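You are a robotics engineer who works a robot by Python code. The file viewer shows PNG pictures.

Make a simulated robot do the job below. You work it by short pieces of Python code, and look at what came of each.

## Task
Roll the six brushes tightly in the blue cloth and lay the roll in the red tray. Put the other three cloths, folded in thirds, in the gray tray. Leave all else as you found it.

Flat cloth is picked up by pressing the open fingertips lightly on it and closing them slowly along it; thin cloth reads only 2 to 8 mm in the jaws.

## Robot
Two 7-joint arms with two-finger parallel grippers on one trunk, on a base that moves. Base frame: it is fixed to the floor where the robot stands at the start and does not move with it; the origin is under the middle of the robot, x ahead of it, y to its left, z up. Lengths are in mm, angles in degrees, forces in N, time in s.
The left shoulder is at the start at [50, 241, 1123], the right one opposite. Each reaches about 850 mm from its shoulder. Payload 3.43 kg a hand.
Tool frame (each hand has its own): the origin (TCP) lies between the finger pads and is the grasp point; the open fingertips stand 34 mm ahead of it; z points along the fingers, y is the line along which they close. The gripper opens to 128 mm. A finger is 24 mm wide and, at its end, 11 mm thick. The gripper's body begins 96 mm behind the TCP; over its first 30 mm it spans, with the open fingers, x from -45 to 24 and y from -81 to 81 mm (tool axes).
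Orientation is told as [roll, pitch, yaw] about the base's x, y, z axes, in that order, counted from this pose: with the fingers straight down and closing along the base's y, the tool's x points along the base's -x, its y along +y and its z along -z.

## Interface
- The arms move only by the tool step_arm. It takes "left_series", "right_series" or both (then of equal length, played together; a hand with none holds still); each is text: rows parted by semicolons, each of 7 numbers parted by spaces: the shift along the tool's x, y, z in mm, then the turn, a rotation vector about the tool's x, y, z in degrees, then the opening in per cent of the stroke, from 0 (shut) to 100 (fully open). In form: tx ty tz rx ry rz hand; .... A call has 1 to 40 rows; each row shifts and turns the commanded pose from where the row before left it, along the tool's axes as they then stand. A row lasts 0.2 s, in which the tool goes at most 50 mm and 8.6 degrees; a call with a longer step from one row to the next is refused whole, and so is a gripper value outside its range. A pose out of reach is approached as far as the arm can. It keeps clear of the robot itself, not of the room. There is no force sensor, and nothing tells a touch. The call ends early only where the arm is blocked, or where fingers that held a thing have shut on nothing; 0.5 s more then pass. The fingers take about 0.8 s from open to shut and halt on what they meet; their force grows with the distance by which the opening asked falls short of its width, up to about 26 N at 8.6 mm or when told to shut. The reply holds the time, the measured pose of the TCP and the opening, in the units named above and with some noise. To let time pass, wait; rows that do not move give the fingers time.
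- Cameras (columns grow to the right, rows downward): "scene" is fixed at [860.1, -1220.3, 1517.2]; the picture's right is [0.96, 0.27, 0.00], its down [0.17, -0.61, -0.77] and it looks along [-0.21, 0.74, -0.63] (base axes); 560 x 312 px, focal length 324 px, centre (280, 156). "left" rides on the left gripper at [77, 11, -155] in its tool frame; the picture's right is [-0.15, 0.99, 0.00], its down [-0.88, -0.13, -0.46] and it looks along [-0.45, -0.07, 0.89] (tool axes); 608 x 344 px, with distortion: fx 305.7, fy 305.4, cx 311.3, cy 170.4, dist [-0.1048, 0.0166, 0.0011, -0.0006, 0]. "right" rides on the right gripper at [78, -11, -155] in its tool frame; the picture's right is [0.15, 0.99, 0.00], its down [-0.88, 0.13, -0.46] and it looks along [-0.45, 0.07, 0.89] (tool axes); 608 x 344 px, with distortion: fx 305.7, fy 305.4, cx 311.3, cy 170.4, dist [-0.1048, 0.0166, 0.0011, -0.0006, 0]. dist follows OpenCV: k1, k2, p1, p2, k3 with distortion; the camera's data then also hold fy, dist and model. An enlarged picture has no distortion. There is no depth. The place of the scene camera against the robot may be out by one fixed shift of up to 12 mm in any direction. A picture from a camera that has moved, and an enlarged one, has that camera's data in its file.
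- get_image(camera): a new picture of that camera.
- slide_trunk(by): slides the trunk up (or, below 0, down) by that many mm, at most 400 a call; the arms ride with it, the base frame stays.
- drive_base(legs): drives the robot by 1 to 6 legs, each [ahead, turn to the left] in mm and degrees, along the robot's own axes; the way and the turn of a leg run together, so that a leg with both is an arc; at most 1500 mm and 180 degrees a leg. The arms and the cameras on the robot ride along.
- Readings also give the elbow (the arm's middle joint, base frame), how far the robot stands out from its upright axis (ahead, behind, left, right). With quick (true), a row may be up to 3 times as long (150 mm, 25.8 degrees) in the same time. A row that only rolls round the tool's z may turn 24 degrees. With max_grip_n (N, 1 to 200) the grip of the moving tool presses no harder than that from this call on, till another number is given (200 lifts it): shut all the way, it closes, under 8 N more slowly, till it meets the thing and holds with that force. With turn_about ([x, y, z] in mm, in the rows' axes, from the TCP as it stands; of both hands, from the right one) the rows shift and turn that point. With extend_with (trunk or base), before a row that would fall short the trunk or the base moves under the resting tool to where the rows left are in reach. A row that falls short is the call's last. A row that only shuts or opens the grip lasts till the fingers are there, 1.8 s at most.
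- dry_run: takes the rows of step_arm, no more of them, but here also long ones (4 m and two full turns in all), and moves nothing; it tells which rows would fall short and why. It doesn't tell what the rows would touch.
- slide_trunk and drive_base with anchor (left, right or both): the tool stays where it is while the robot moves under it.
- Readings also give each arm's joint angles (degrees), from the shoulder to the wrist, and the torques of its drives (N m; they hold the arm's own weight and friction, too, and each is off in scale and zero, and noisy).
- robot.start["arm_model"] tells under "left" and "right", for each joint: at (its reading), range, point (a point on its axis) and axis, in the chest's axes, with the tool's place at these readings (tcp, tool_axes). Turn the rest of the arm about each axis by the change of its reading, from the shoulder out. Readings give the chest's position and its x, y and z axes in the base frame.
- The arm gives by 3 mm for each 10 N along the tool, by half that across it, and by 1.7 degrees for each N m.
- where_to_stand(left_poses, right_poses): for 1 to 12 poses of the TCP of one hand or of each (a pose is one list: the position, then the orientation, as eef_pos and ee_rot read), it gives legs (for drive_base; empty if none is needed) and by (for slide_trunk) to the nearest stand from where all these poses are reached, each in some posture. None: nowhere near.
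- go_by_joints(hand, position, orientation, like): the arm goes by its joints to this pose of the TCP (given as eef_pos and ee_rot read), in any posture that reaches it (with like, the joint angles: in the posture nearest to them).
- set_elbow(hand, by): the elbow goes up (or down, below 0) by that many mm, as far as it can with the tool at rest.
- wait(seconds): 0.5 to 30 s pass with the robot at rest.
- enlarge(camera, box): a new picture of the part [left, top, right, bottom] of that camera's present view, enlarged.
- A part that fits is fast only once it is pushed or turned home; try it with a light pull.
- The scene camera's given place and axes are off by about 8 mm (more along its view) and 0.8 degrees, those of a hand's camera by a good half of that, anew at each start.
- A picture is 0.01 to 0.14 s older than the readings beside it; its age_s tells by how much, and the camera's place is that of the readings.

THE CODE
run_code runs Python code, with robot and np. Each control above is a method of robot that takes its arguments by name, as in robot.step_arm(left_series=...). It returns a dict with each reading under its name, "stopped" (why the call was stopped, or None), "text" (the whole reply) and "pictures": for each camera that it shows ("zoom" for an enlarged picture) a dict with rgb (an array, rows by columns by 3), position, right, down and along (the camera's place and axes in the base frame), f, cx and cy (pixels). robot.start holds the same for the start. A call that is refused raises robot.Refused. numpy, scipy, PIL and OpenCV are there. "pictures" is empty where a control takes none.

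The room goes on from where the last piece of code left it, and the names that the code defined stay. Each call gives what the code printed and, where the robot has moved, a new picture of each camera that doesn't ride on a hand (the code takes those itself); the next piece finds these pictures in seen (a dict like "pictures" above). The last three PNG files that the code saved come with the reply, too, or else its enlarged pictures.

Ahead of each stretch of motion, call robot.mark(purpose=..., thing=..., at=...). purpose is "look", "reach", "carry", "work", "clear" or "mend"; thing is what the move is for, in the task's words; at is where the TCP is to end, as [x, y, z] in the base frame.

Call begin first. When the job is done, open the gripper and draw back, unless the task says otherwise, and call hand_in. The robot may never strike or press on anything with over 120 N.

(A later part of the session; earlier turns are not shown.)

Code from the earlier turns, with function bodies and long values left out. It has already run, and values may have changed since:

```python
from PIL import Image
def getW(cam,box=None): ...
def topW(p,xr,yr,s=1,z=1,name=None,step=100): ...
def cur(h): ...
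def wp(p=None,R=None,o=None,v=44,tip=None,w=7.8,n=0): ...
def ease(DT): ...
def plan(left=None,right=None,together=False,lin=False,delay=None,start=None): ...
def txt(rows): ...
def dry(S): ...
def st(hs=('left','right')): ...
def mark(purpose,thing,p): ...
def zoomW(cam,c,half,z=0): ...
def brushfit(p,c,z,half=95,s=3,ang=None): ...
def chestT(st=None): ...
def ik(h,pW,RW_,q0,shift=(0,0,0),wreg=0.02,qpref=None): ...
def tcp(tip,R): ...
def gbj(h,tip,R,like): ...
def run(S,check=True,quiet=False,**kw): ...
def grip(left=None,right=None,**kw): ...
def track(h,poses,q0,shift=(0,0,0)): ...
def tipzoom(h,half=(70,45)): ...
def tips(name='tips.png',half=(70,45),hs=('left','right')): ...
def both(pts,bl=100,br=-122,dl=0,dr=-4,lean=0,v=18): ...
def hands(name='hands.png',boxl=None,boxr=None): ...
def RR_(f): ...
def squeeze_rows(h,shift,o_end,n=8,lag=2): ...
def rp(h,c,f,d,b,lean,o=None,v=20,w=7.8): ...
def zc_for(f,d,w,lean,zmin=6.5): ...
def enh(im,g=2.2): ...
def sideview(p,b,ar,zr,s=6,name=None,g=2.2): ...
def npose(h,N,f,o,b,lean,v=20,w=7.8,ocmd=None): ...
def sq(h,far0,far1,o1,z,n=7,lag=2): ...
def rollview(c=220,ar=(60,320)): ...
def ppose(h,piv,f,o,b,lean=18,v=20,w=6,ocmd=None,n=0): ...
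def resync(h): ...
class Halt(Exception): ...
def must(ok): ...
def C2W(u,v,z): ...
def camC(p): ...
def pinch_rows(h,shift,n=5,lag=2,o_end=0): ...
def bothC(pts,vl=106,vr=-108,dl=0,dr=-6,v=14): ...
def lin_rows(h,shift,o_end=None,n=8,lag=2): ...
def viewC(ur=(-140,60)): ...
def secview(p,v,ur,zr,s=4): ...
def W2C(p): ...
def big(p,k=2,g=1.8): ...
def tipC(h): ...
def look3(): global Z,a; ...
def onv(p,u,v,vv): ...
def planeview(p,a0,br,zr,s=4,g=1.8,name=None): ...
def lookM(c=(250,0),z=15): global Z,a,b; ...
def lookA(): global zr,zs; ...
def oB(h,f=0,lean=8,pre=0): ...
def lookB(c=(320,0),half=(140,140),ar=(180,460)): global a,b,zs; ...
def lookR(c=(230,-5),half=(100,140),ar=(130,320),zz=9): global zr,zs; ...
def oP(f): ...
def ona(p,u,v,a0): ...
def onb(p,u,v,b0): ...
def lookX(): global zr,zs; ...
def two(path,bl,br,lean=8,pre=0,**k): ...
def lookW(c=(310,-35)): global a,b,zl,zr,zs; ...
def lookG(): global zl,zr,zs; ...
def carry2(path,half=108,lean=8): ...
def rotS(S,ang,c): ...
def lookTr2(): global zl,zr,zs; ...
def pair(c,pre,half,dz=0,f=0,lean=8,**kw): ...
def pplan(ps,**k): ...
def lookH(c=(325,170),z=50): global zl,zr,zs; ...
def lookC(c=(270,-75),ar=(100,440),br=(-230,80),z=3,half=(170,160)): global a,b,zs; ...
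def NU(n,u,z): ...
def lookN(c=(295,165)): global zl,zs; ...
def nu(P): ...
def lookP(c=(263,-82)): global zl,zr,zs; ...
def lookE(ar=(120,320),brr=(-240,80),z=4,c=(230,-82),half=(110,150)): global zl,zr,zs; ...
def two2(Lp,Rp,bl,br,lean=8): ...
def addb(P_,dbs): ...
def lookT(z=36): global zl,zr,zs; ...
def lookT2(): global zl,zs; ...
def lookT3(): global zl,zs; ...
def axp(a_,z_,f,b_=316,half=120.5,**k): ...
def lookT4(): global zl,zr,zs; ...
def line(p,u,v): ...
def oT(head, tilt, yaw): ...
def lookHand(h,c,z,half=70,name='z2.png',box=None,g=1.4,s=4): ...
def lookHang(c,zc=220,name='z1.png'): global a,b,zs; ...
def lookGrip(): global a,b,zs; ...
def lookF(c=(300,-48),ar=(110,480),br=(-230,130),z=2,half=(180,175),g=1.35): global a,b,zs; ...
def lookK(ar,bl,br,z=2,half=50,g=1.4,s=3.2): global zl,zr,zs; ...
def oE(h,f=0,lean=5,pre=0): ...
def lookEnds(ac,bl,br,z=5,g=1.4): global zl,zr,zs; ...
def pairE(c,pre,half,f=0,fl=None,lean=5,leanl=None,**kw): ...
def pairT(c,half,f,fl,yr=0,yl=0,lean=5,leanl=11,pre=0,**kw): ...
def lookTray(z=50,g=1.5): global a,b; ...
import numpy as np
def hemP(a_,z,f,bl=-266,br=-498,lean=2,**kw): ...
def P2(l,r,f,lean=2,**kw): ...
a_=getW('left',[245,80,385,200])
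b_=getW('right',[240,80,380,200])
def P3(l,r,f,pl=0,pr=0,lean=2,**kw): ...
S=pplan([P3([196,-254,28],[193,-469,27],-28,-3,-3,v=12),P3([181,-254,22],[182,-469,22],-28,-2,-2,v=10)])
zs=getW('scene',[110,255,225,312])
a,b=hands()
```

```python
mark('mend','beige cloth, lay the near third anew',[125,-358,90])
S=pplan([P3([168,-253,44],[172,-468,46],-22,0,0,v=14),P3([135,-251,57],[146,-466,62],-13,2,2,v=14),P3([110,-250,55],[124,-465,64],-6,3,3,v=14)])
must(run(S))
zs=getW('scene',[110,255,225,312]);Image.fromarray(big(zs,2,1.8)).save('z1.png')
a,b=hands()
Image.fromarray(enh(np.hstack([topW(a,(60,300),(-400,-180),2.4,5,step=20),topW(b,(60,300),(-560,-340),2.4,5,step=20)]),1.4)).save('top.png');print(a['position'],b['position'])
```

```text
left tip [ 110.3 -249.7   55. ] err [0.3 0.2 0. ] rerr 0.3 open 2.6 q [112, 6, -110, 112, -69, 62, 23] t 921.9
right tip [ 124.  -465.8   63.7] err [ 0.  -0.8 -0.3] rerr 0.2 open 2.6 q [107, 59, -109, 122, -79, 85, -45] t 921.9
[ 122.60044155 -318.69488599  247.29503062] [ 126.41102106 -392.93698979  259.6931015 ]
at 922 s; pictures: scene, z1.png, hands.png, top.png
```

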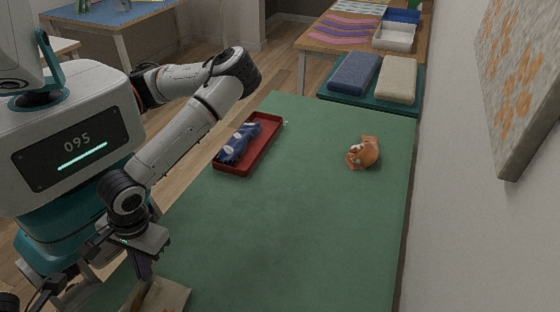

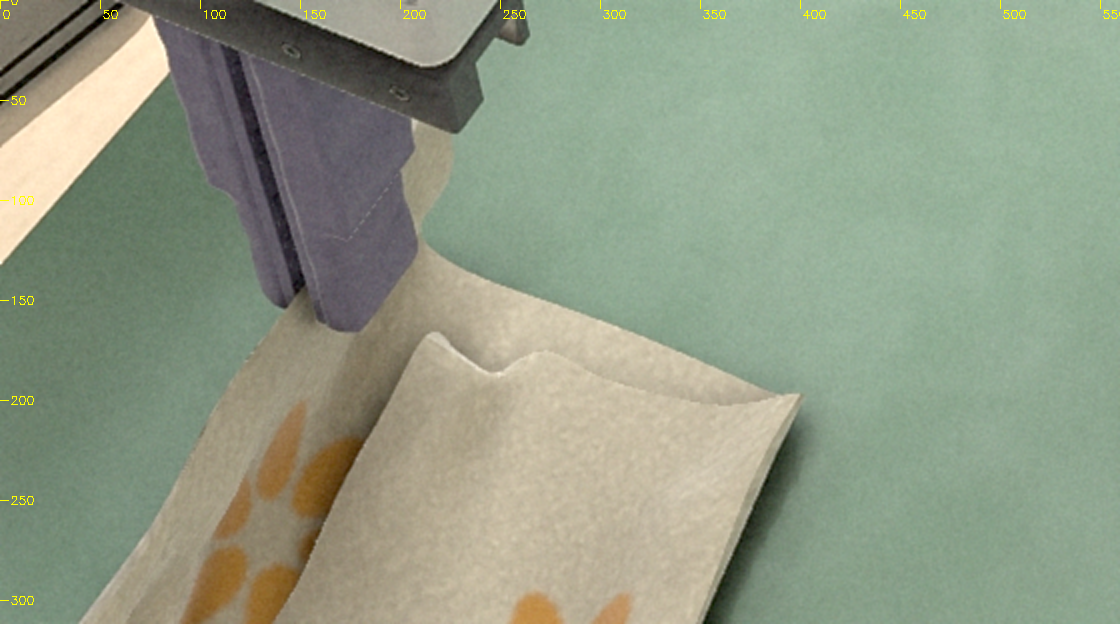

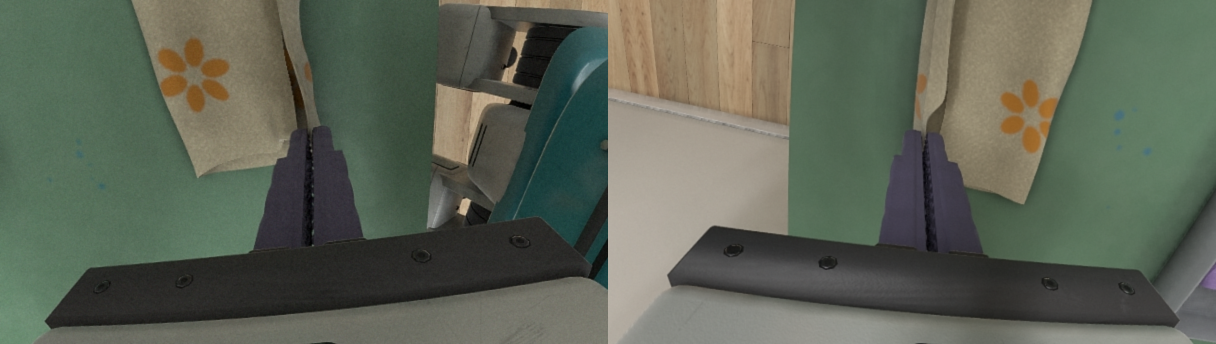

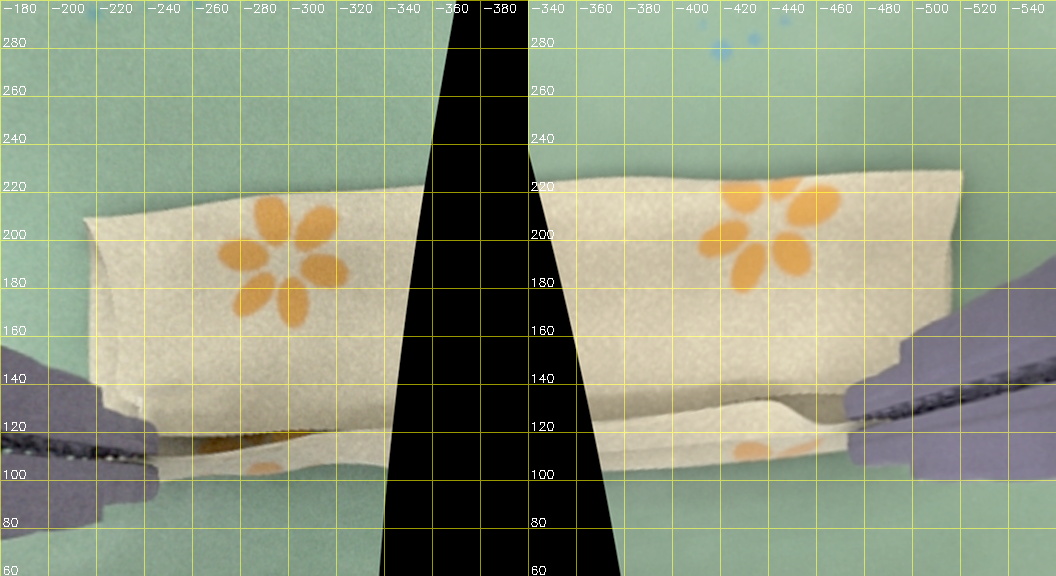

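```python
mark('work','beige cloth, fold the near third',[193,-358,50])
S=pplan([P3([136,-251,53],[152,-466,60],-13,4,4,v=14),P3([159,-252,37],[177,-467,41],-23,4,4,v=14),P3([168,-252,21],[187,-467,21],-28,4,4,v=10)])
must(run(S))
a,b=hands()
Image.fromarray(enh(np.hstack([topW(a,(60,300),(-400,-180),2.4,5,step=20),topW(b,(60,300),(-560,-340),2.4,5,step=20)]),1.4)).save('top.png');print(a['position'],b['position'])
```

```text
left tip [ 169.5 -251.8   20.9] err [ 1.6  0.  -0.1] rerr 0.3 open 2.6 q [94, 12, -108, 85, -55, 74, -9] t 924.5
right tip [ 186.7 -467.7   20. ] err [-0.3 -0.8 -1. ] rerr 0.3 open 2.6 q [96, 34, -112, 81, -67, 96, -62] t 924.5
[ 255.03260558 -315.70673402  195.38621643] [ 261.02356486 -390.75816243  199.99725879]
at 925 s; pictures: scene, hands.png, top.png
```

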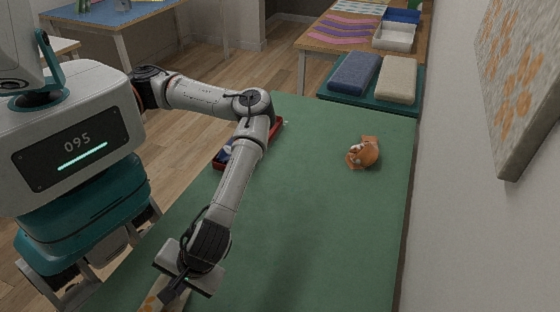

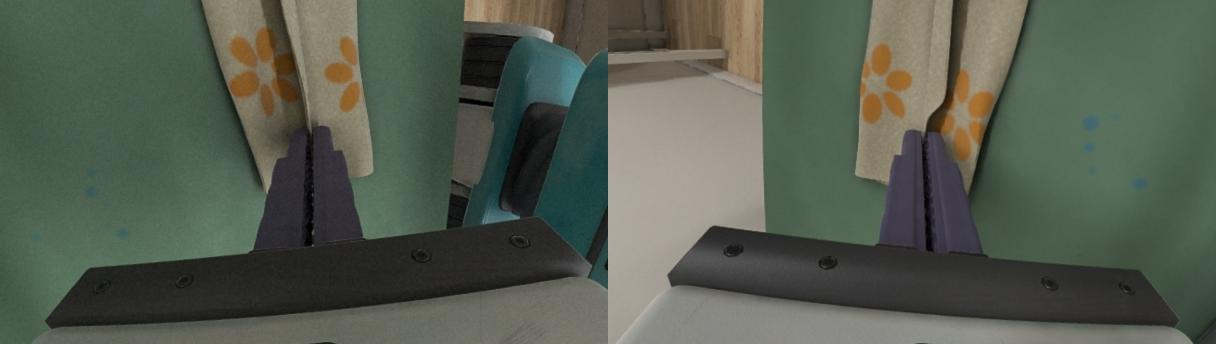

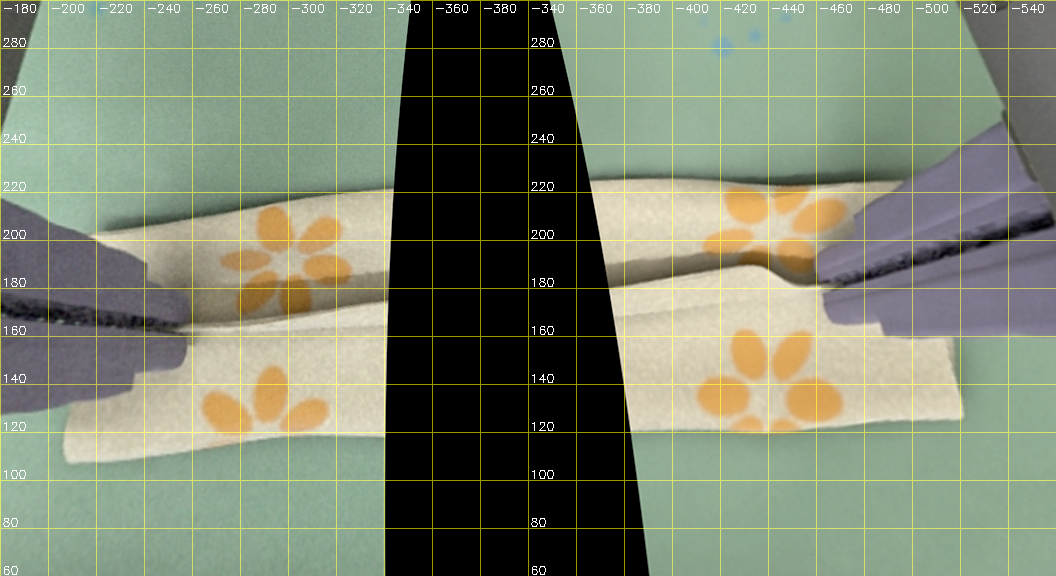

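```python
mark('clear','beige cloth',[225,-358,90])
S={'left':lin_rows('left',[7,0,5],20,n=4,lag=1),'right':lin_rows('right',[7,0,5],20,n=4,lag=1)}
must(run(S,check=False,quiet=True))
S=pplan([P3([202,-250,22],[221,-467,22],-22,4,4,v=12),P3([222,-246,24],[240,-470,24],-16,4,4,v=14),P3([225,-235,58],[240,-490,58],-5,-8,14,v=24)])
must(run(S))
zs=getW('scene',[110,255,225,312]);Image.fromarray(big(zs,2,1.8)).save('z1.png')
a,b=hands()
Image.fromarray(enh(np.hstack([topW(a,(60,300),(-400,-180),2.4,5,step=20),topW(b,(60,300),(-560,-340),2.4,5,step=20)]),1.4)).save('top.png');print(a['position'],b['position'])
```

```text
left tip [ 226.6 -234.8   57.9] err [ 1.5  0.1 -0. ] rerr 0.2 open 20.2 q [107, 13, -109, 97, -70, 72, -8] t 928.0
right tip [ 240.4 -490.7   57.2] err [ 0.4 -0.8 -0.8] rerr 0.2 open 19.7 q [103, 45, -108, 94, -78, 84, -70] t 928.0
[ 221.86921918 -304.35284927  250.51053887] [ 225.31307918 -420.65889535  253.84110824]
at 928 s; pictures: scene, z1.png, hands.png, top.png
```

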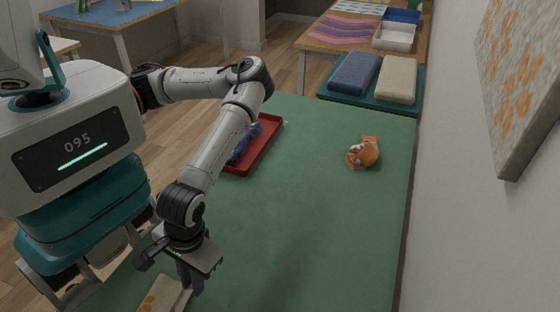

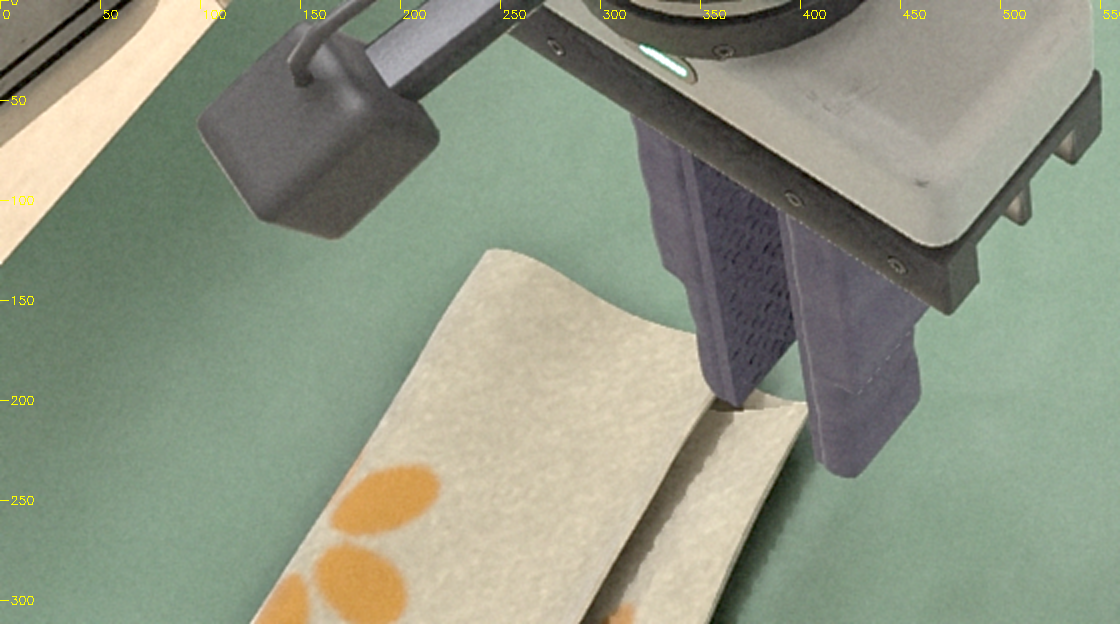

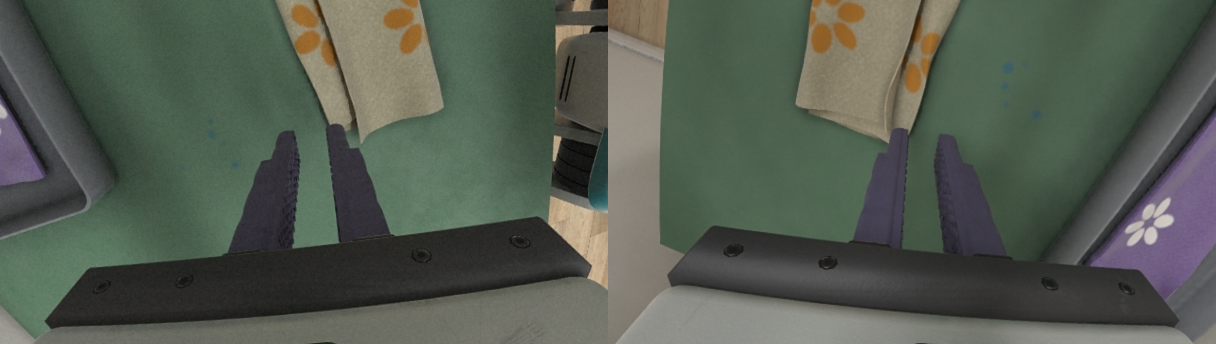

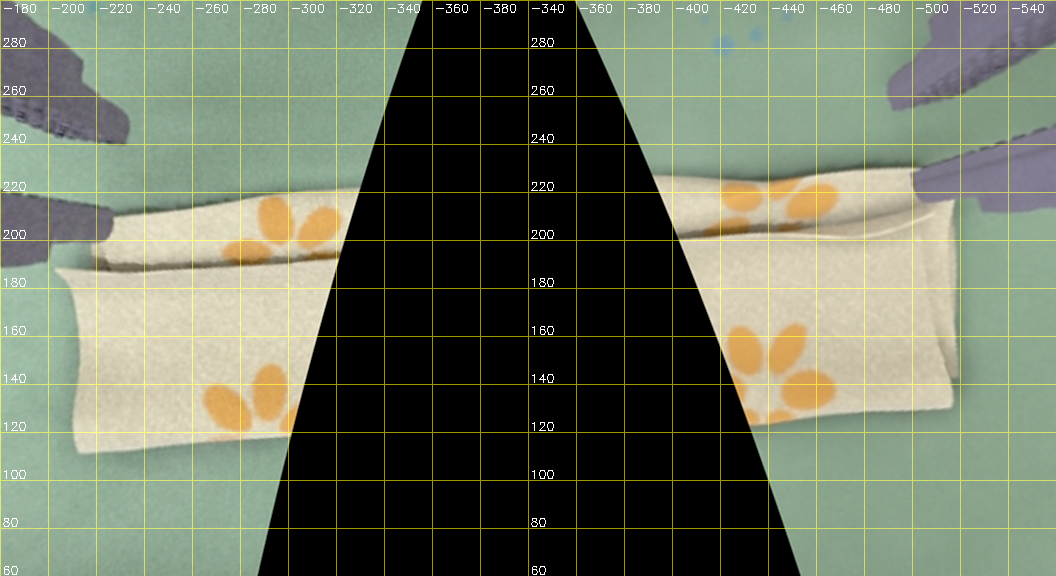

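```python
zl=getW('left',[290,50,470,170]);zr=getW('right',[160,50,340,170])
Image.fromarray(big(zl,2,1.8)).save('z1.png');Image.fromarray(big(zr,2,1.8)).save('z2.png')
Image.fromarray(enh(np.hstack([topW(zl,(100,240),(-280,-180),5,3,step=10),topW(zr,(100,240),(-550,-450),5,3,step=10)]),1.5)).save('top.png')
```

```text
at 928 s; pictures: z1.png, z2.png, top.png
```

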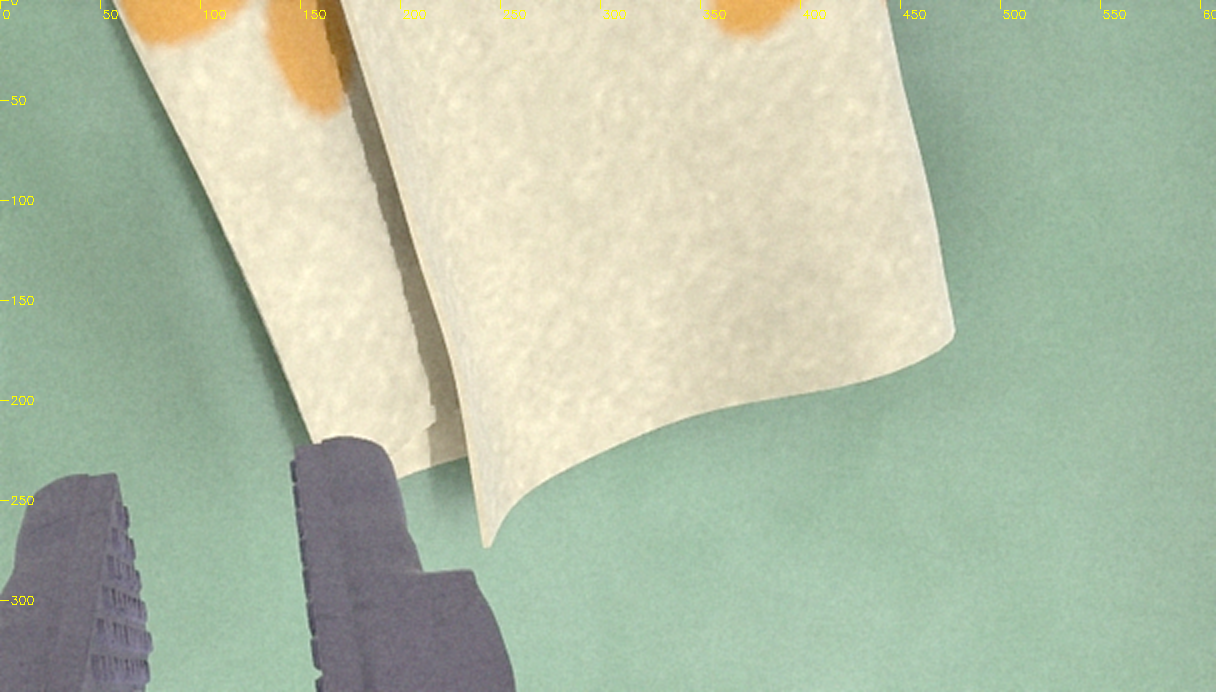

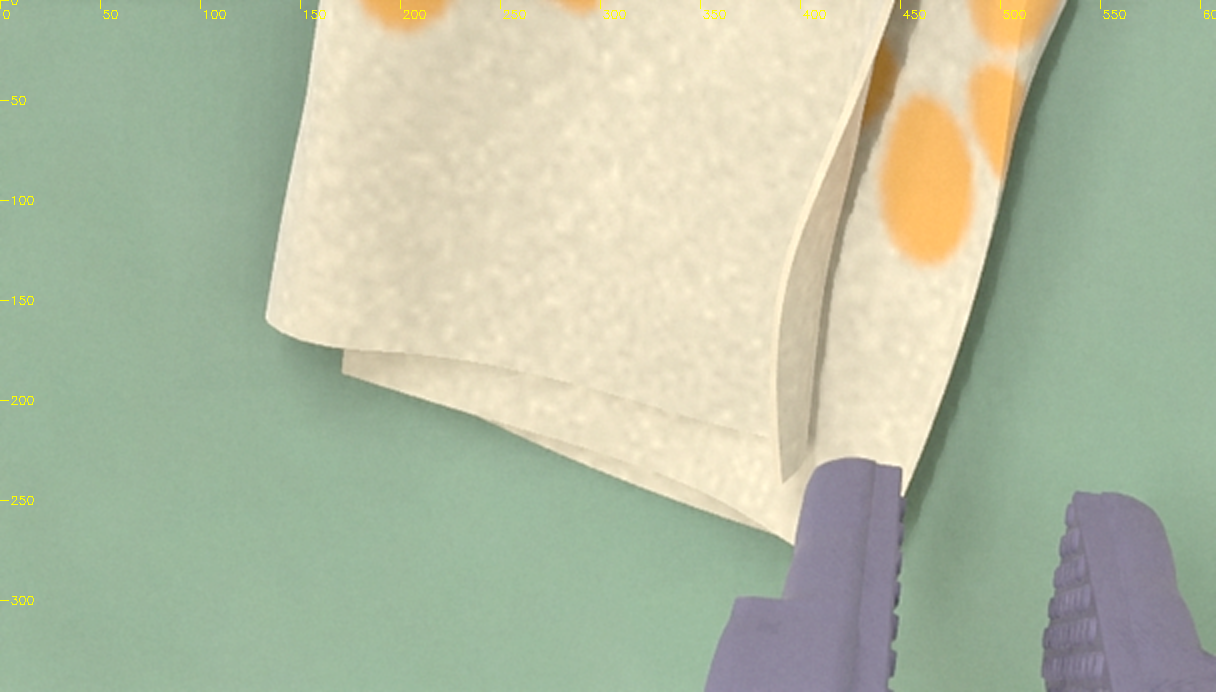

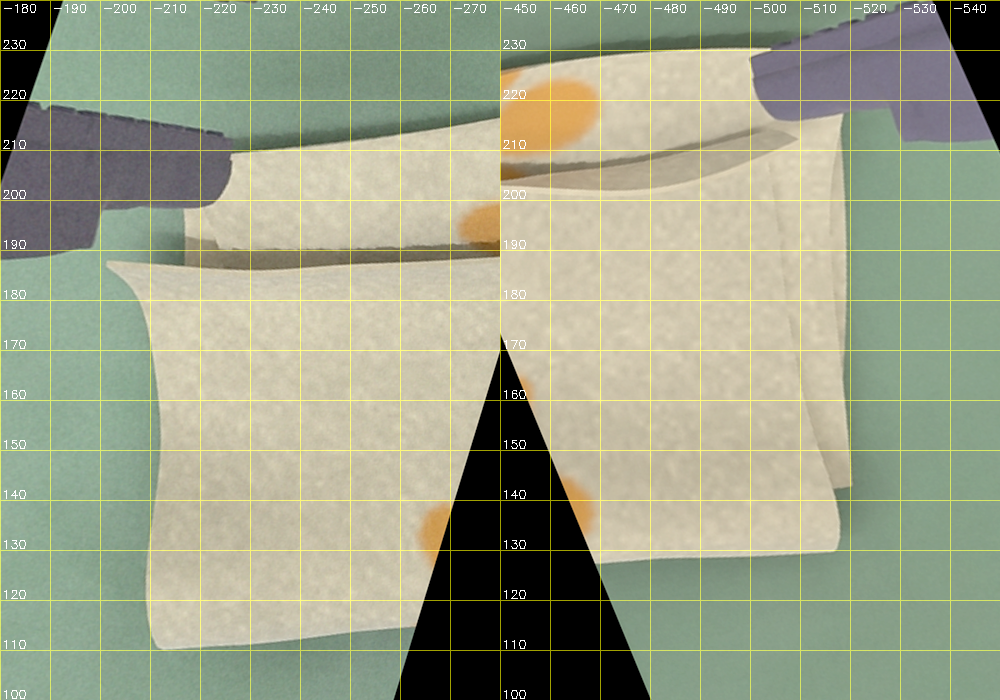

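```python
mark('work','beige cloth, smooth the top hem',[190,-365,45])
def PE(l,r,f,lean,pre=0,**kw): return wp(tip=l,R=oE('left',f=f,lean=lean,pre=pre),**kw),wp(tip=r,R=oE('right',f=f,lean=lean,pre=pre),**kw)
S=pplan([PE([170,-305,50],[180,-425,50],10,19,4,o=0),PE([180,-315,17],[188,-415,17.5],12,21,4,v=16),PE([203,-315,13.5],[211,-415,14],12,21,4,v=12),PE([200,-270,13.5],[214,-462,14],12,20,4,v=18),PE([197,-222,13.5],[219,-510,14],12,18,4,v=18),PE([190,-212,30],[210,-520,30],8,12,4,v=20),PE([162,-226,42],[180,-504,42],0,5,3,o=39,v=20)])
print(dry(S))
must(run(S))
zs=getW('scene',[110,255,225,312]);Image.fromarray(big(zs,2,1.8)).save('z1.png')
a,b=hands()
Image.fromarray(enh(np.hstack([topW(a,(80,280),(-400,-180),2.4,5,step=20),topW(b,(80,280),(-560,-340),2.4,5,step=20)]),1.4)).save('top.png');print(a['position'],b['position'])
```

```text
every row is in reach
left tip [ 163.  -226.3   41.7] err [ 0.9 -0.3 -0.3] rerr 0.4 open 39.0 q [113, 13, -114, 116, -79, 60, -67] t 933.5
right tip [ 179.7 -505.4   41.4] err [-0.5 -1.3 -0.6] rerr 0.3 open 38.9 q [100, 63, -105, 113, -84, 80, -147] t 933.5
[  84.64501988 -202.215431    229.90747587] [ 101.17400087 -540.56110836  232.41260334]
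at 933 s; pictures: scene, z1.png, hands.png, top.png
```

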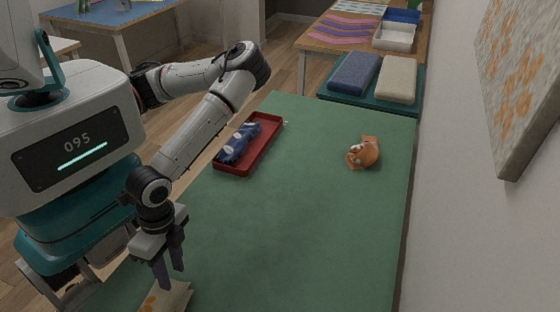

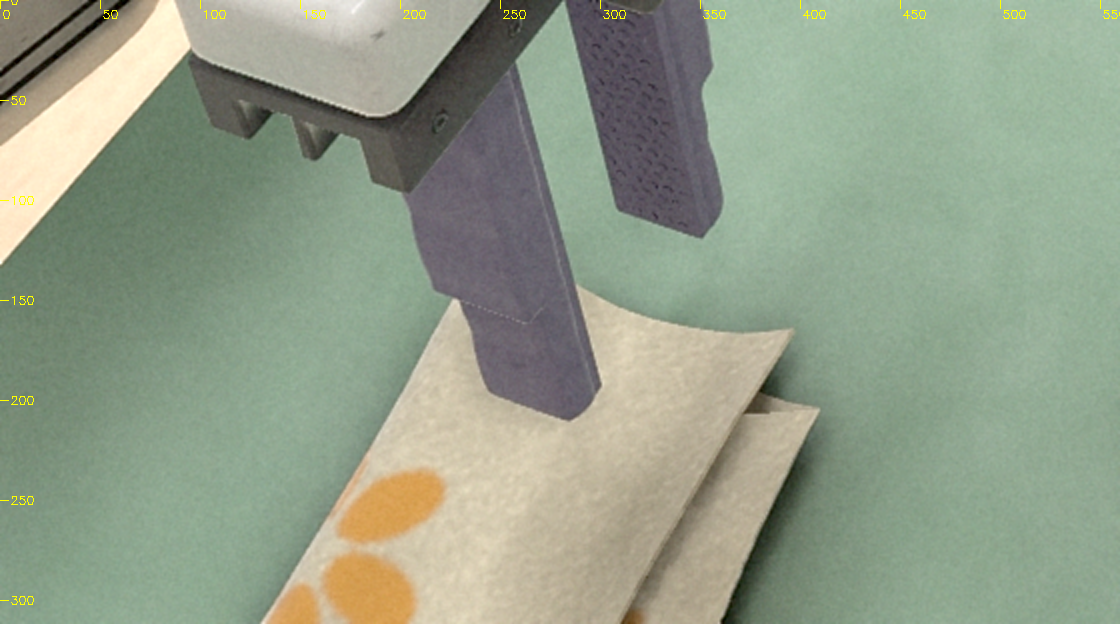

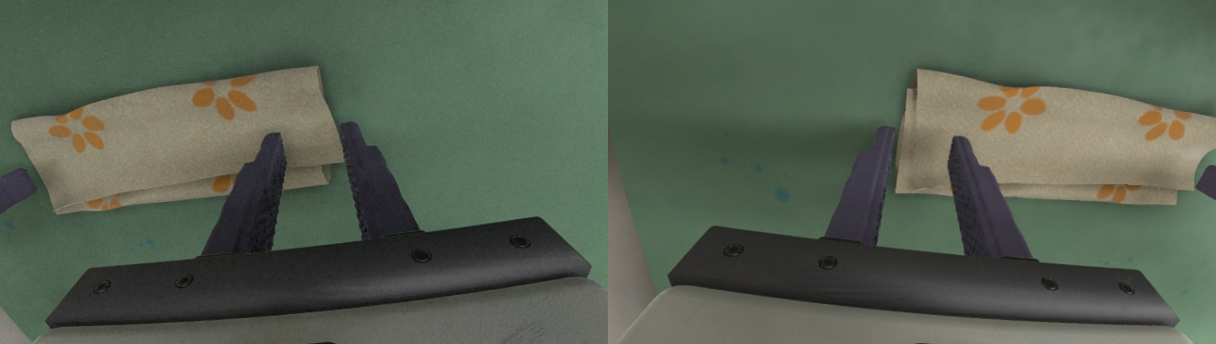

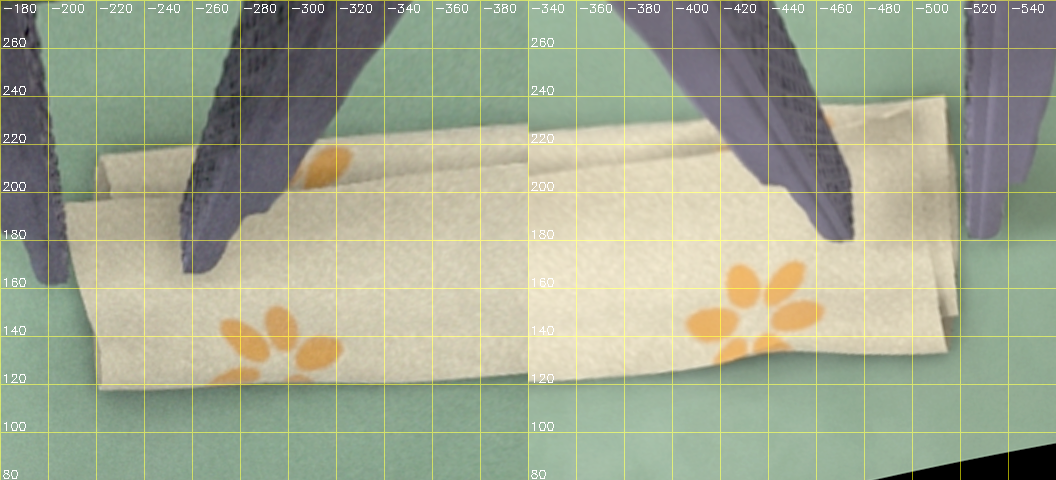

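```python
lookEnds(172,-226,-504,z=4)
```

```text
at 933 s; pictures: hands.png, top.png
```

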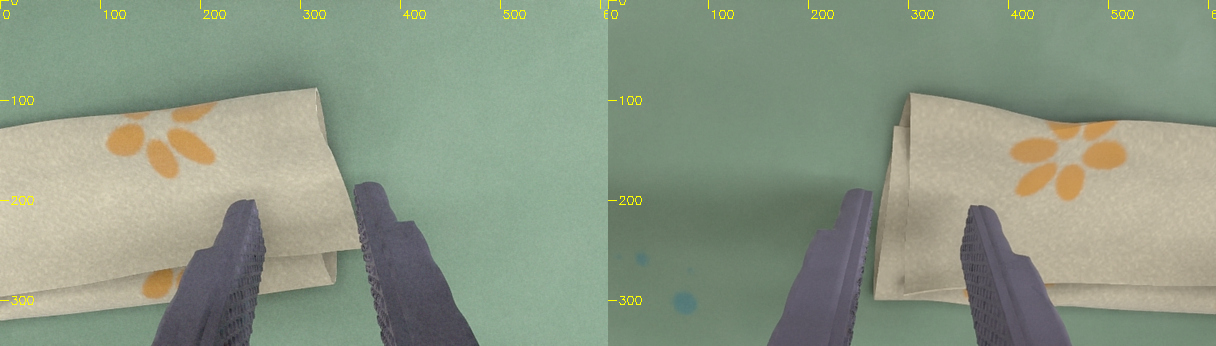

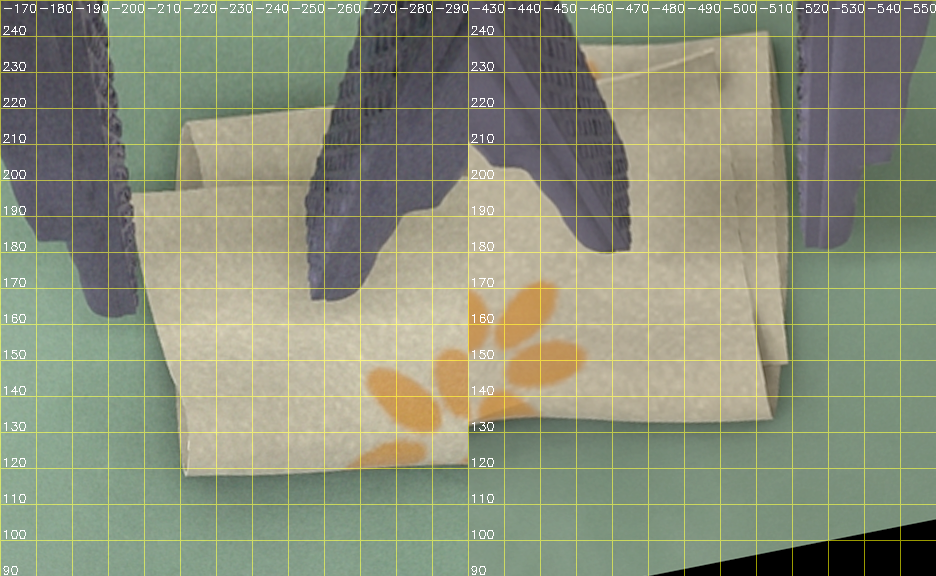

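```python
mark('reach','beige cloth, both short ends',[175,-365,38])
S=plan(left=[wp(tip=[166,-229,16],R=oE('left',lean=4.5,pre=0),v=16),wp(tip=[166,-229,3.3],v=8)],right=[wp(tip=[186,-501.5,16],R=oE('right',lean=4.5,pre=1),v=16),wp(tip=[186,-501.5,4.0],v=8)],together=True)
must(run(S))
lookEnds(172,-226,-504,z=3)
```

```text
left tip [ 167.2 -229.2    5.6] err [ 1.1 -0.1  2.3] rerr 0.2 open 39.0 q [108, 11, -117, 114, -84, 57, -69] t 934.6
right tip [ 185.3 -502.     5.3] err [-0.7 -0.4  1.3] rerr 0.2 open 38.7 q [98, 60, -109, 111, -87, 74, -144] t 934.6
at 935 s; pictures: scene, hands.png, top.png
```

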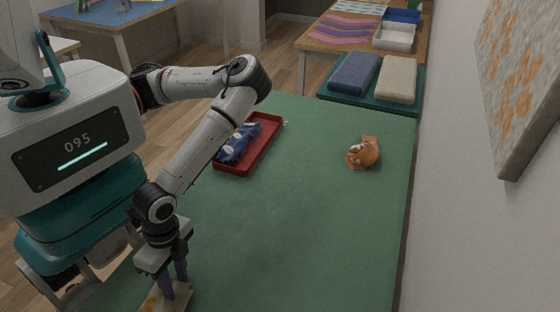

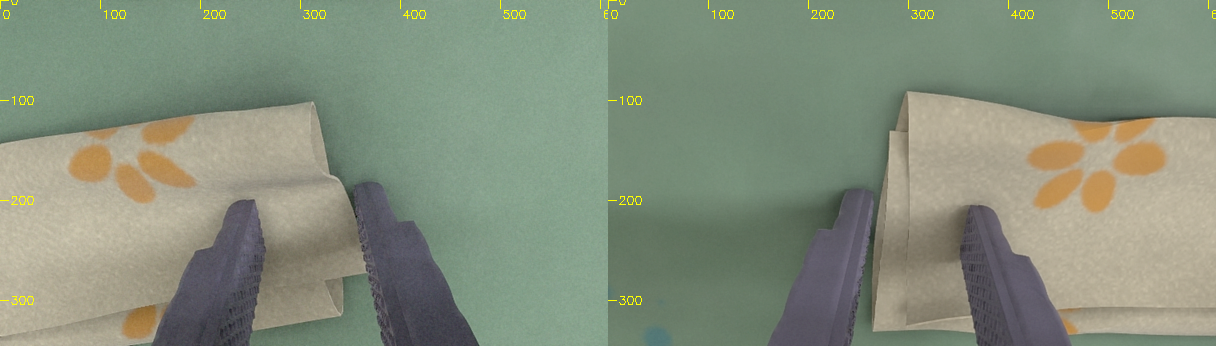

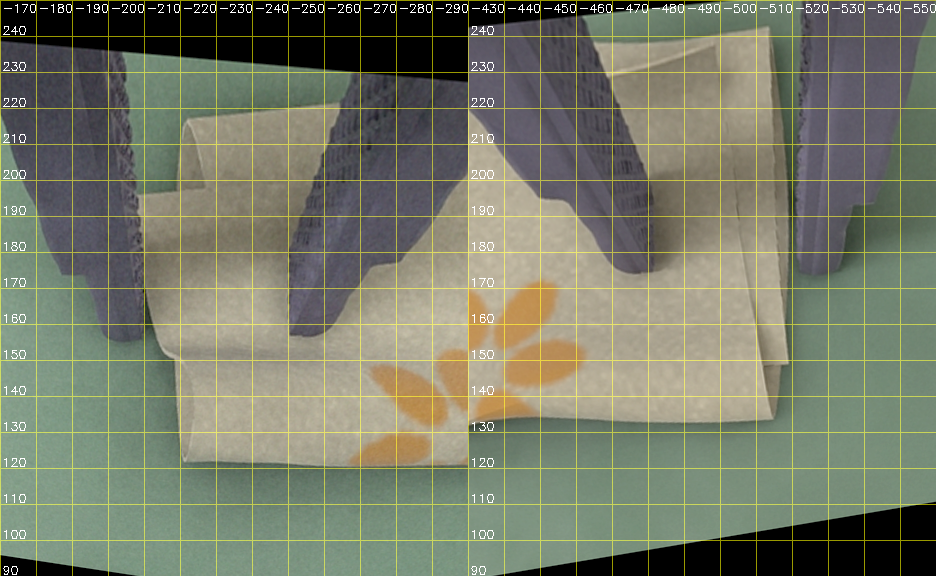

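```python
S=plan(left=[wp(tip=[166,-228,19],v=10),wp(tip=[165,-225.5,17],o=44,v=8,n=2),wp(tip=[165,-225.5,3.4],v=8)],lin=True)
must(run(S))
lookEnds(172,-226,-504,z=3)
```

```text
left tip [ 165.7 -225.8    5. ] err [ 0.7 -0.4  1.6] rerr 0.2 open 43.8 q [108, 11, -117, 114, -84, 58, -69] t 936.3
at 936 s; pictures: scene, hands.png, top.png
```

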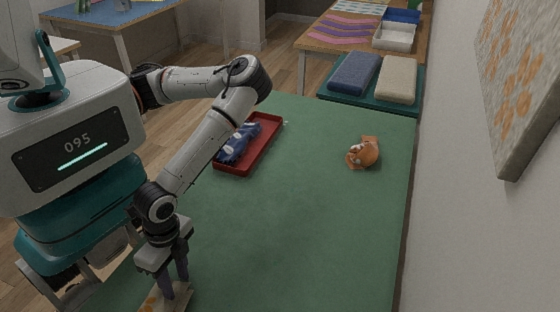

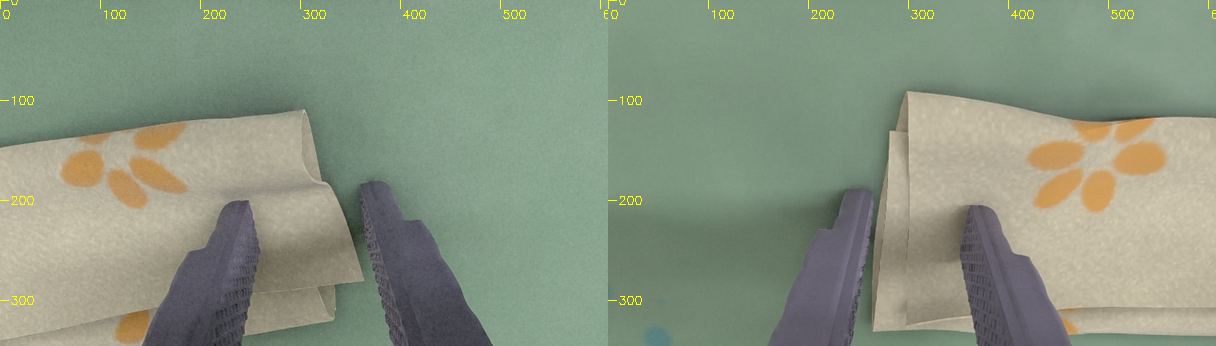

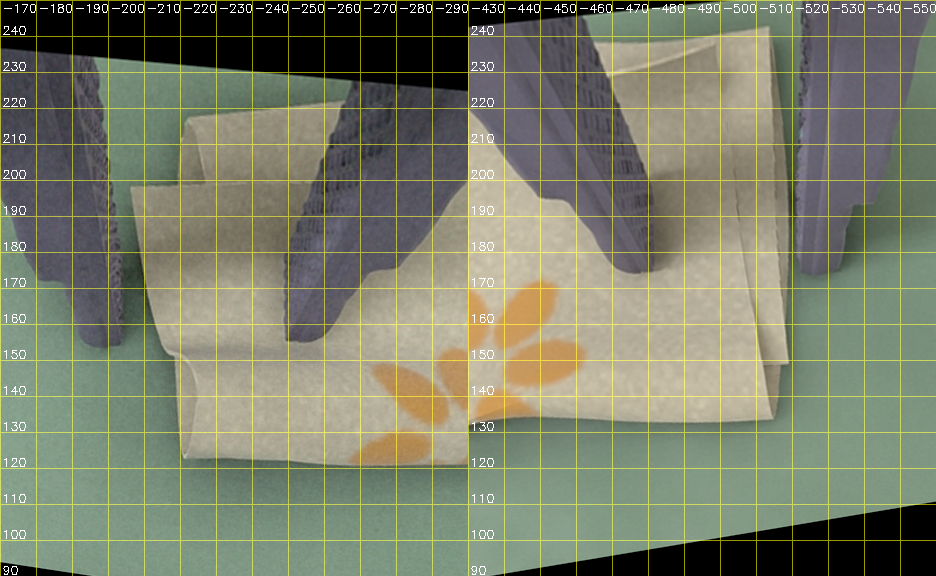

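```python
mark('work','beige cloth, pinch both ends',[175,-365,38])
S={'left':pinch_rows('left',[0,-14,0],n=7),'right':pinch_rows('right',[0,12,0],n=7)}
must(run(S,check=False))
zl=getW('left',[200,50,400,210]);zr=getW('right',[220,50,420,210])
Image.fromarray(big(zl,2,1.8)).save('z1.png');Image.fromarray(big(zr,2,1.8)).save('z2.png')
a,b=hands()
```

```text
left tip [ 165.9 -238.7    5.5] err [0.8 0.9 2.1] rerr 0.2 open 2.6 q [108, 9, -116, 112, -83, 58, -69] t 943.9
right tip [ 186.4 -490.5    6.3] err [ 0.4 -1.   2.3] rerr 0.1 open 3.5 q [97, 59, -109, 112, -87, 74, -142] t 943.9
at 944 s; pictures: scene, z1.png, z2.png, hands.png
```

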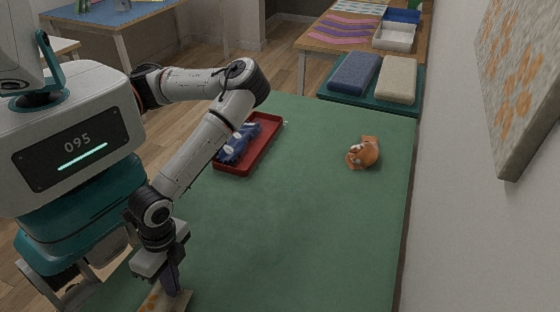

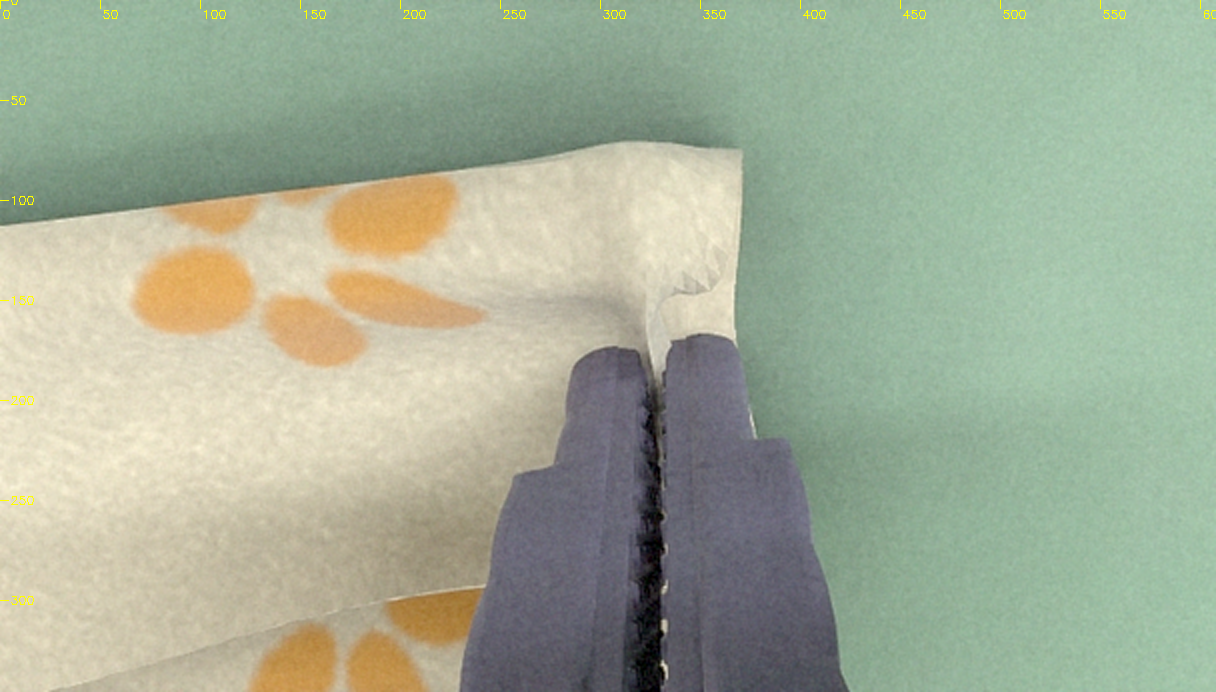

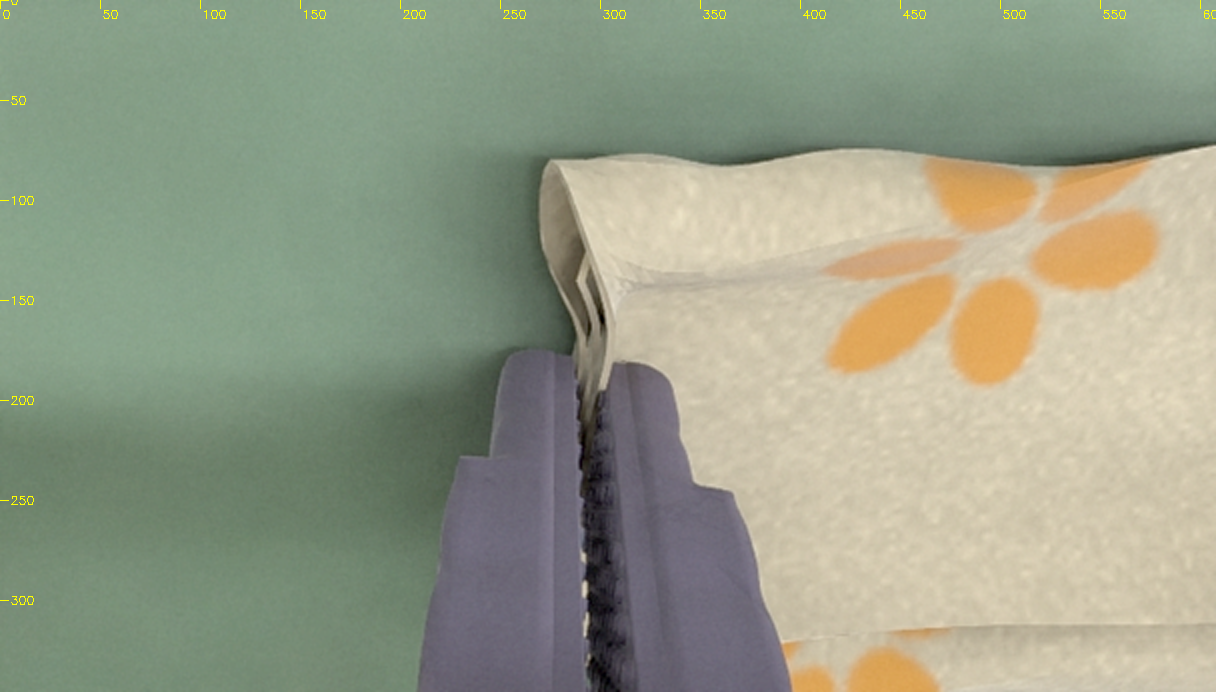

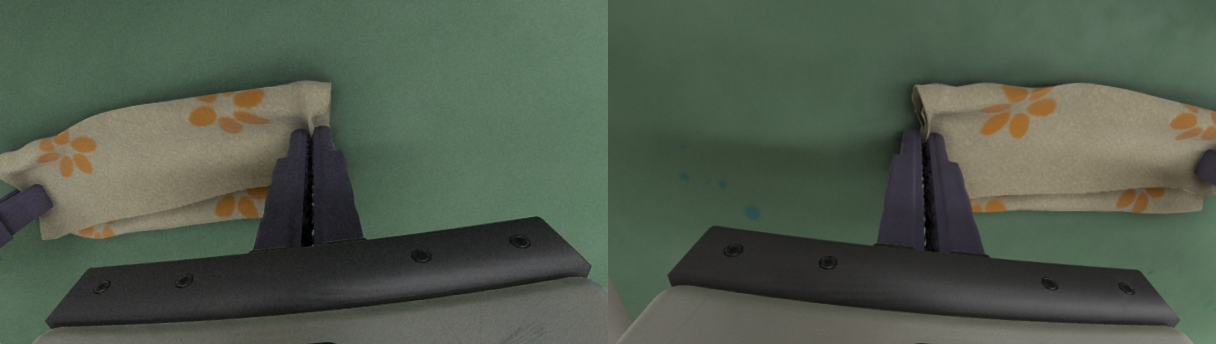

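```python
mark('mend','beige cloth, left end: catch all three layers',[165,-228,38])
p,R,o=cur('left');Rn=oE('left',lean=7)
S=plan(left=[wp(tip=[165,-234,6.5],o=12,R=Rn,v=4,n=2),wp(tip=[165,-227,6.5],o=26,v=4,n=2),wp(tip=[165,-227,3.0],v=3,n=2)],lin=True)
must(run(S,check=False))
zl=getW('left',[230,60,400,210]);Image.fromarray(big(zl,2,1.8)).save('z1.png')
Image.fromarray(enh(topW(zl,(110,230),(-280,-190),6,2,step=10),1.5)).save('top.png')
```

```text
left tip [ 166.2 -228.     6.8] err [ 1.2 -0.9  3.8] rerr 0.3 open 25.4 q [108, 13, -118, 116, -86, 55, -69] t 945.4
at 945 s; pictures: scene, z1.png, top.png
```

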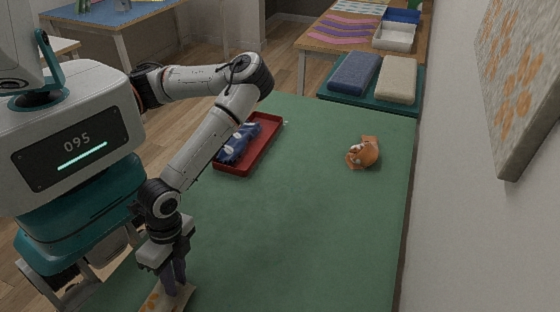

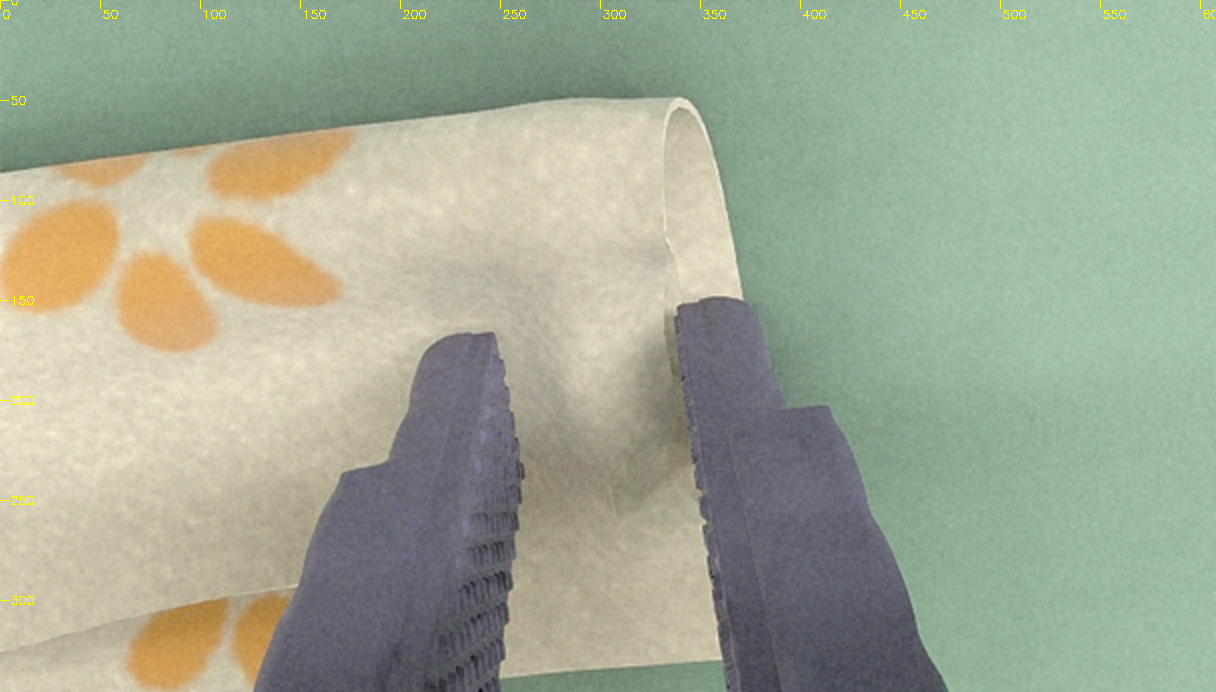

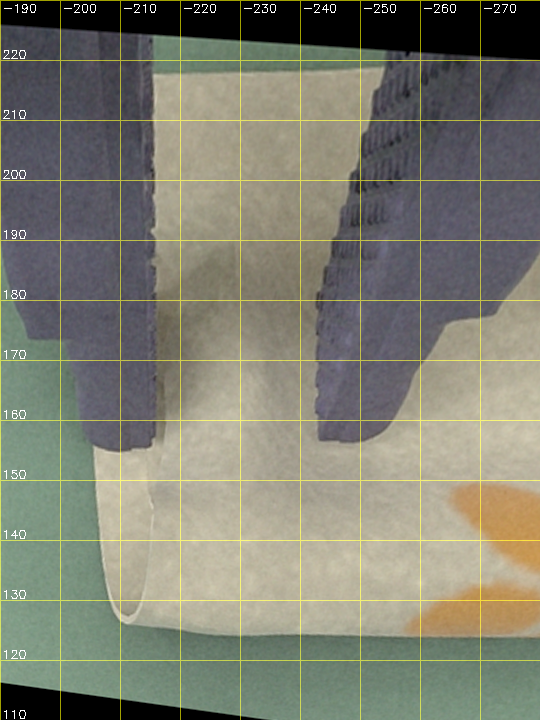

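```python
S=plan(left=[wp(tip=[165,-227,16],v=8),wp(tip=[166,-221,17],o=45,R=oE('left',lean=4.5),v=8,n=2),wp(tip=[166,-221,3.4],v=8)],lin=True)
must(run(S,check=False))
zl=getW('left',[230,60,400,210]);Image.fromarray(big(zl,2,1.8)).save('z1.png')
Image.fromarray(enh(topW(zl,(110,230),(-280,-180),6,2,step=10),1.5)).save('top.png')
```

```text
left tip [ 166.7 -220.9    5. ] err [ 0.7 -0.1  1.6] rerr 0.3 open 45.3 q [108, 12, -118, 115, -84, 58, -70] t 947.0
at 947 s; pictures: scene, z1.png, top.png
```

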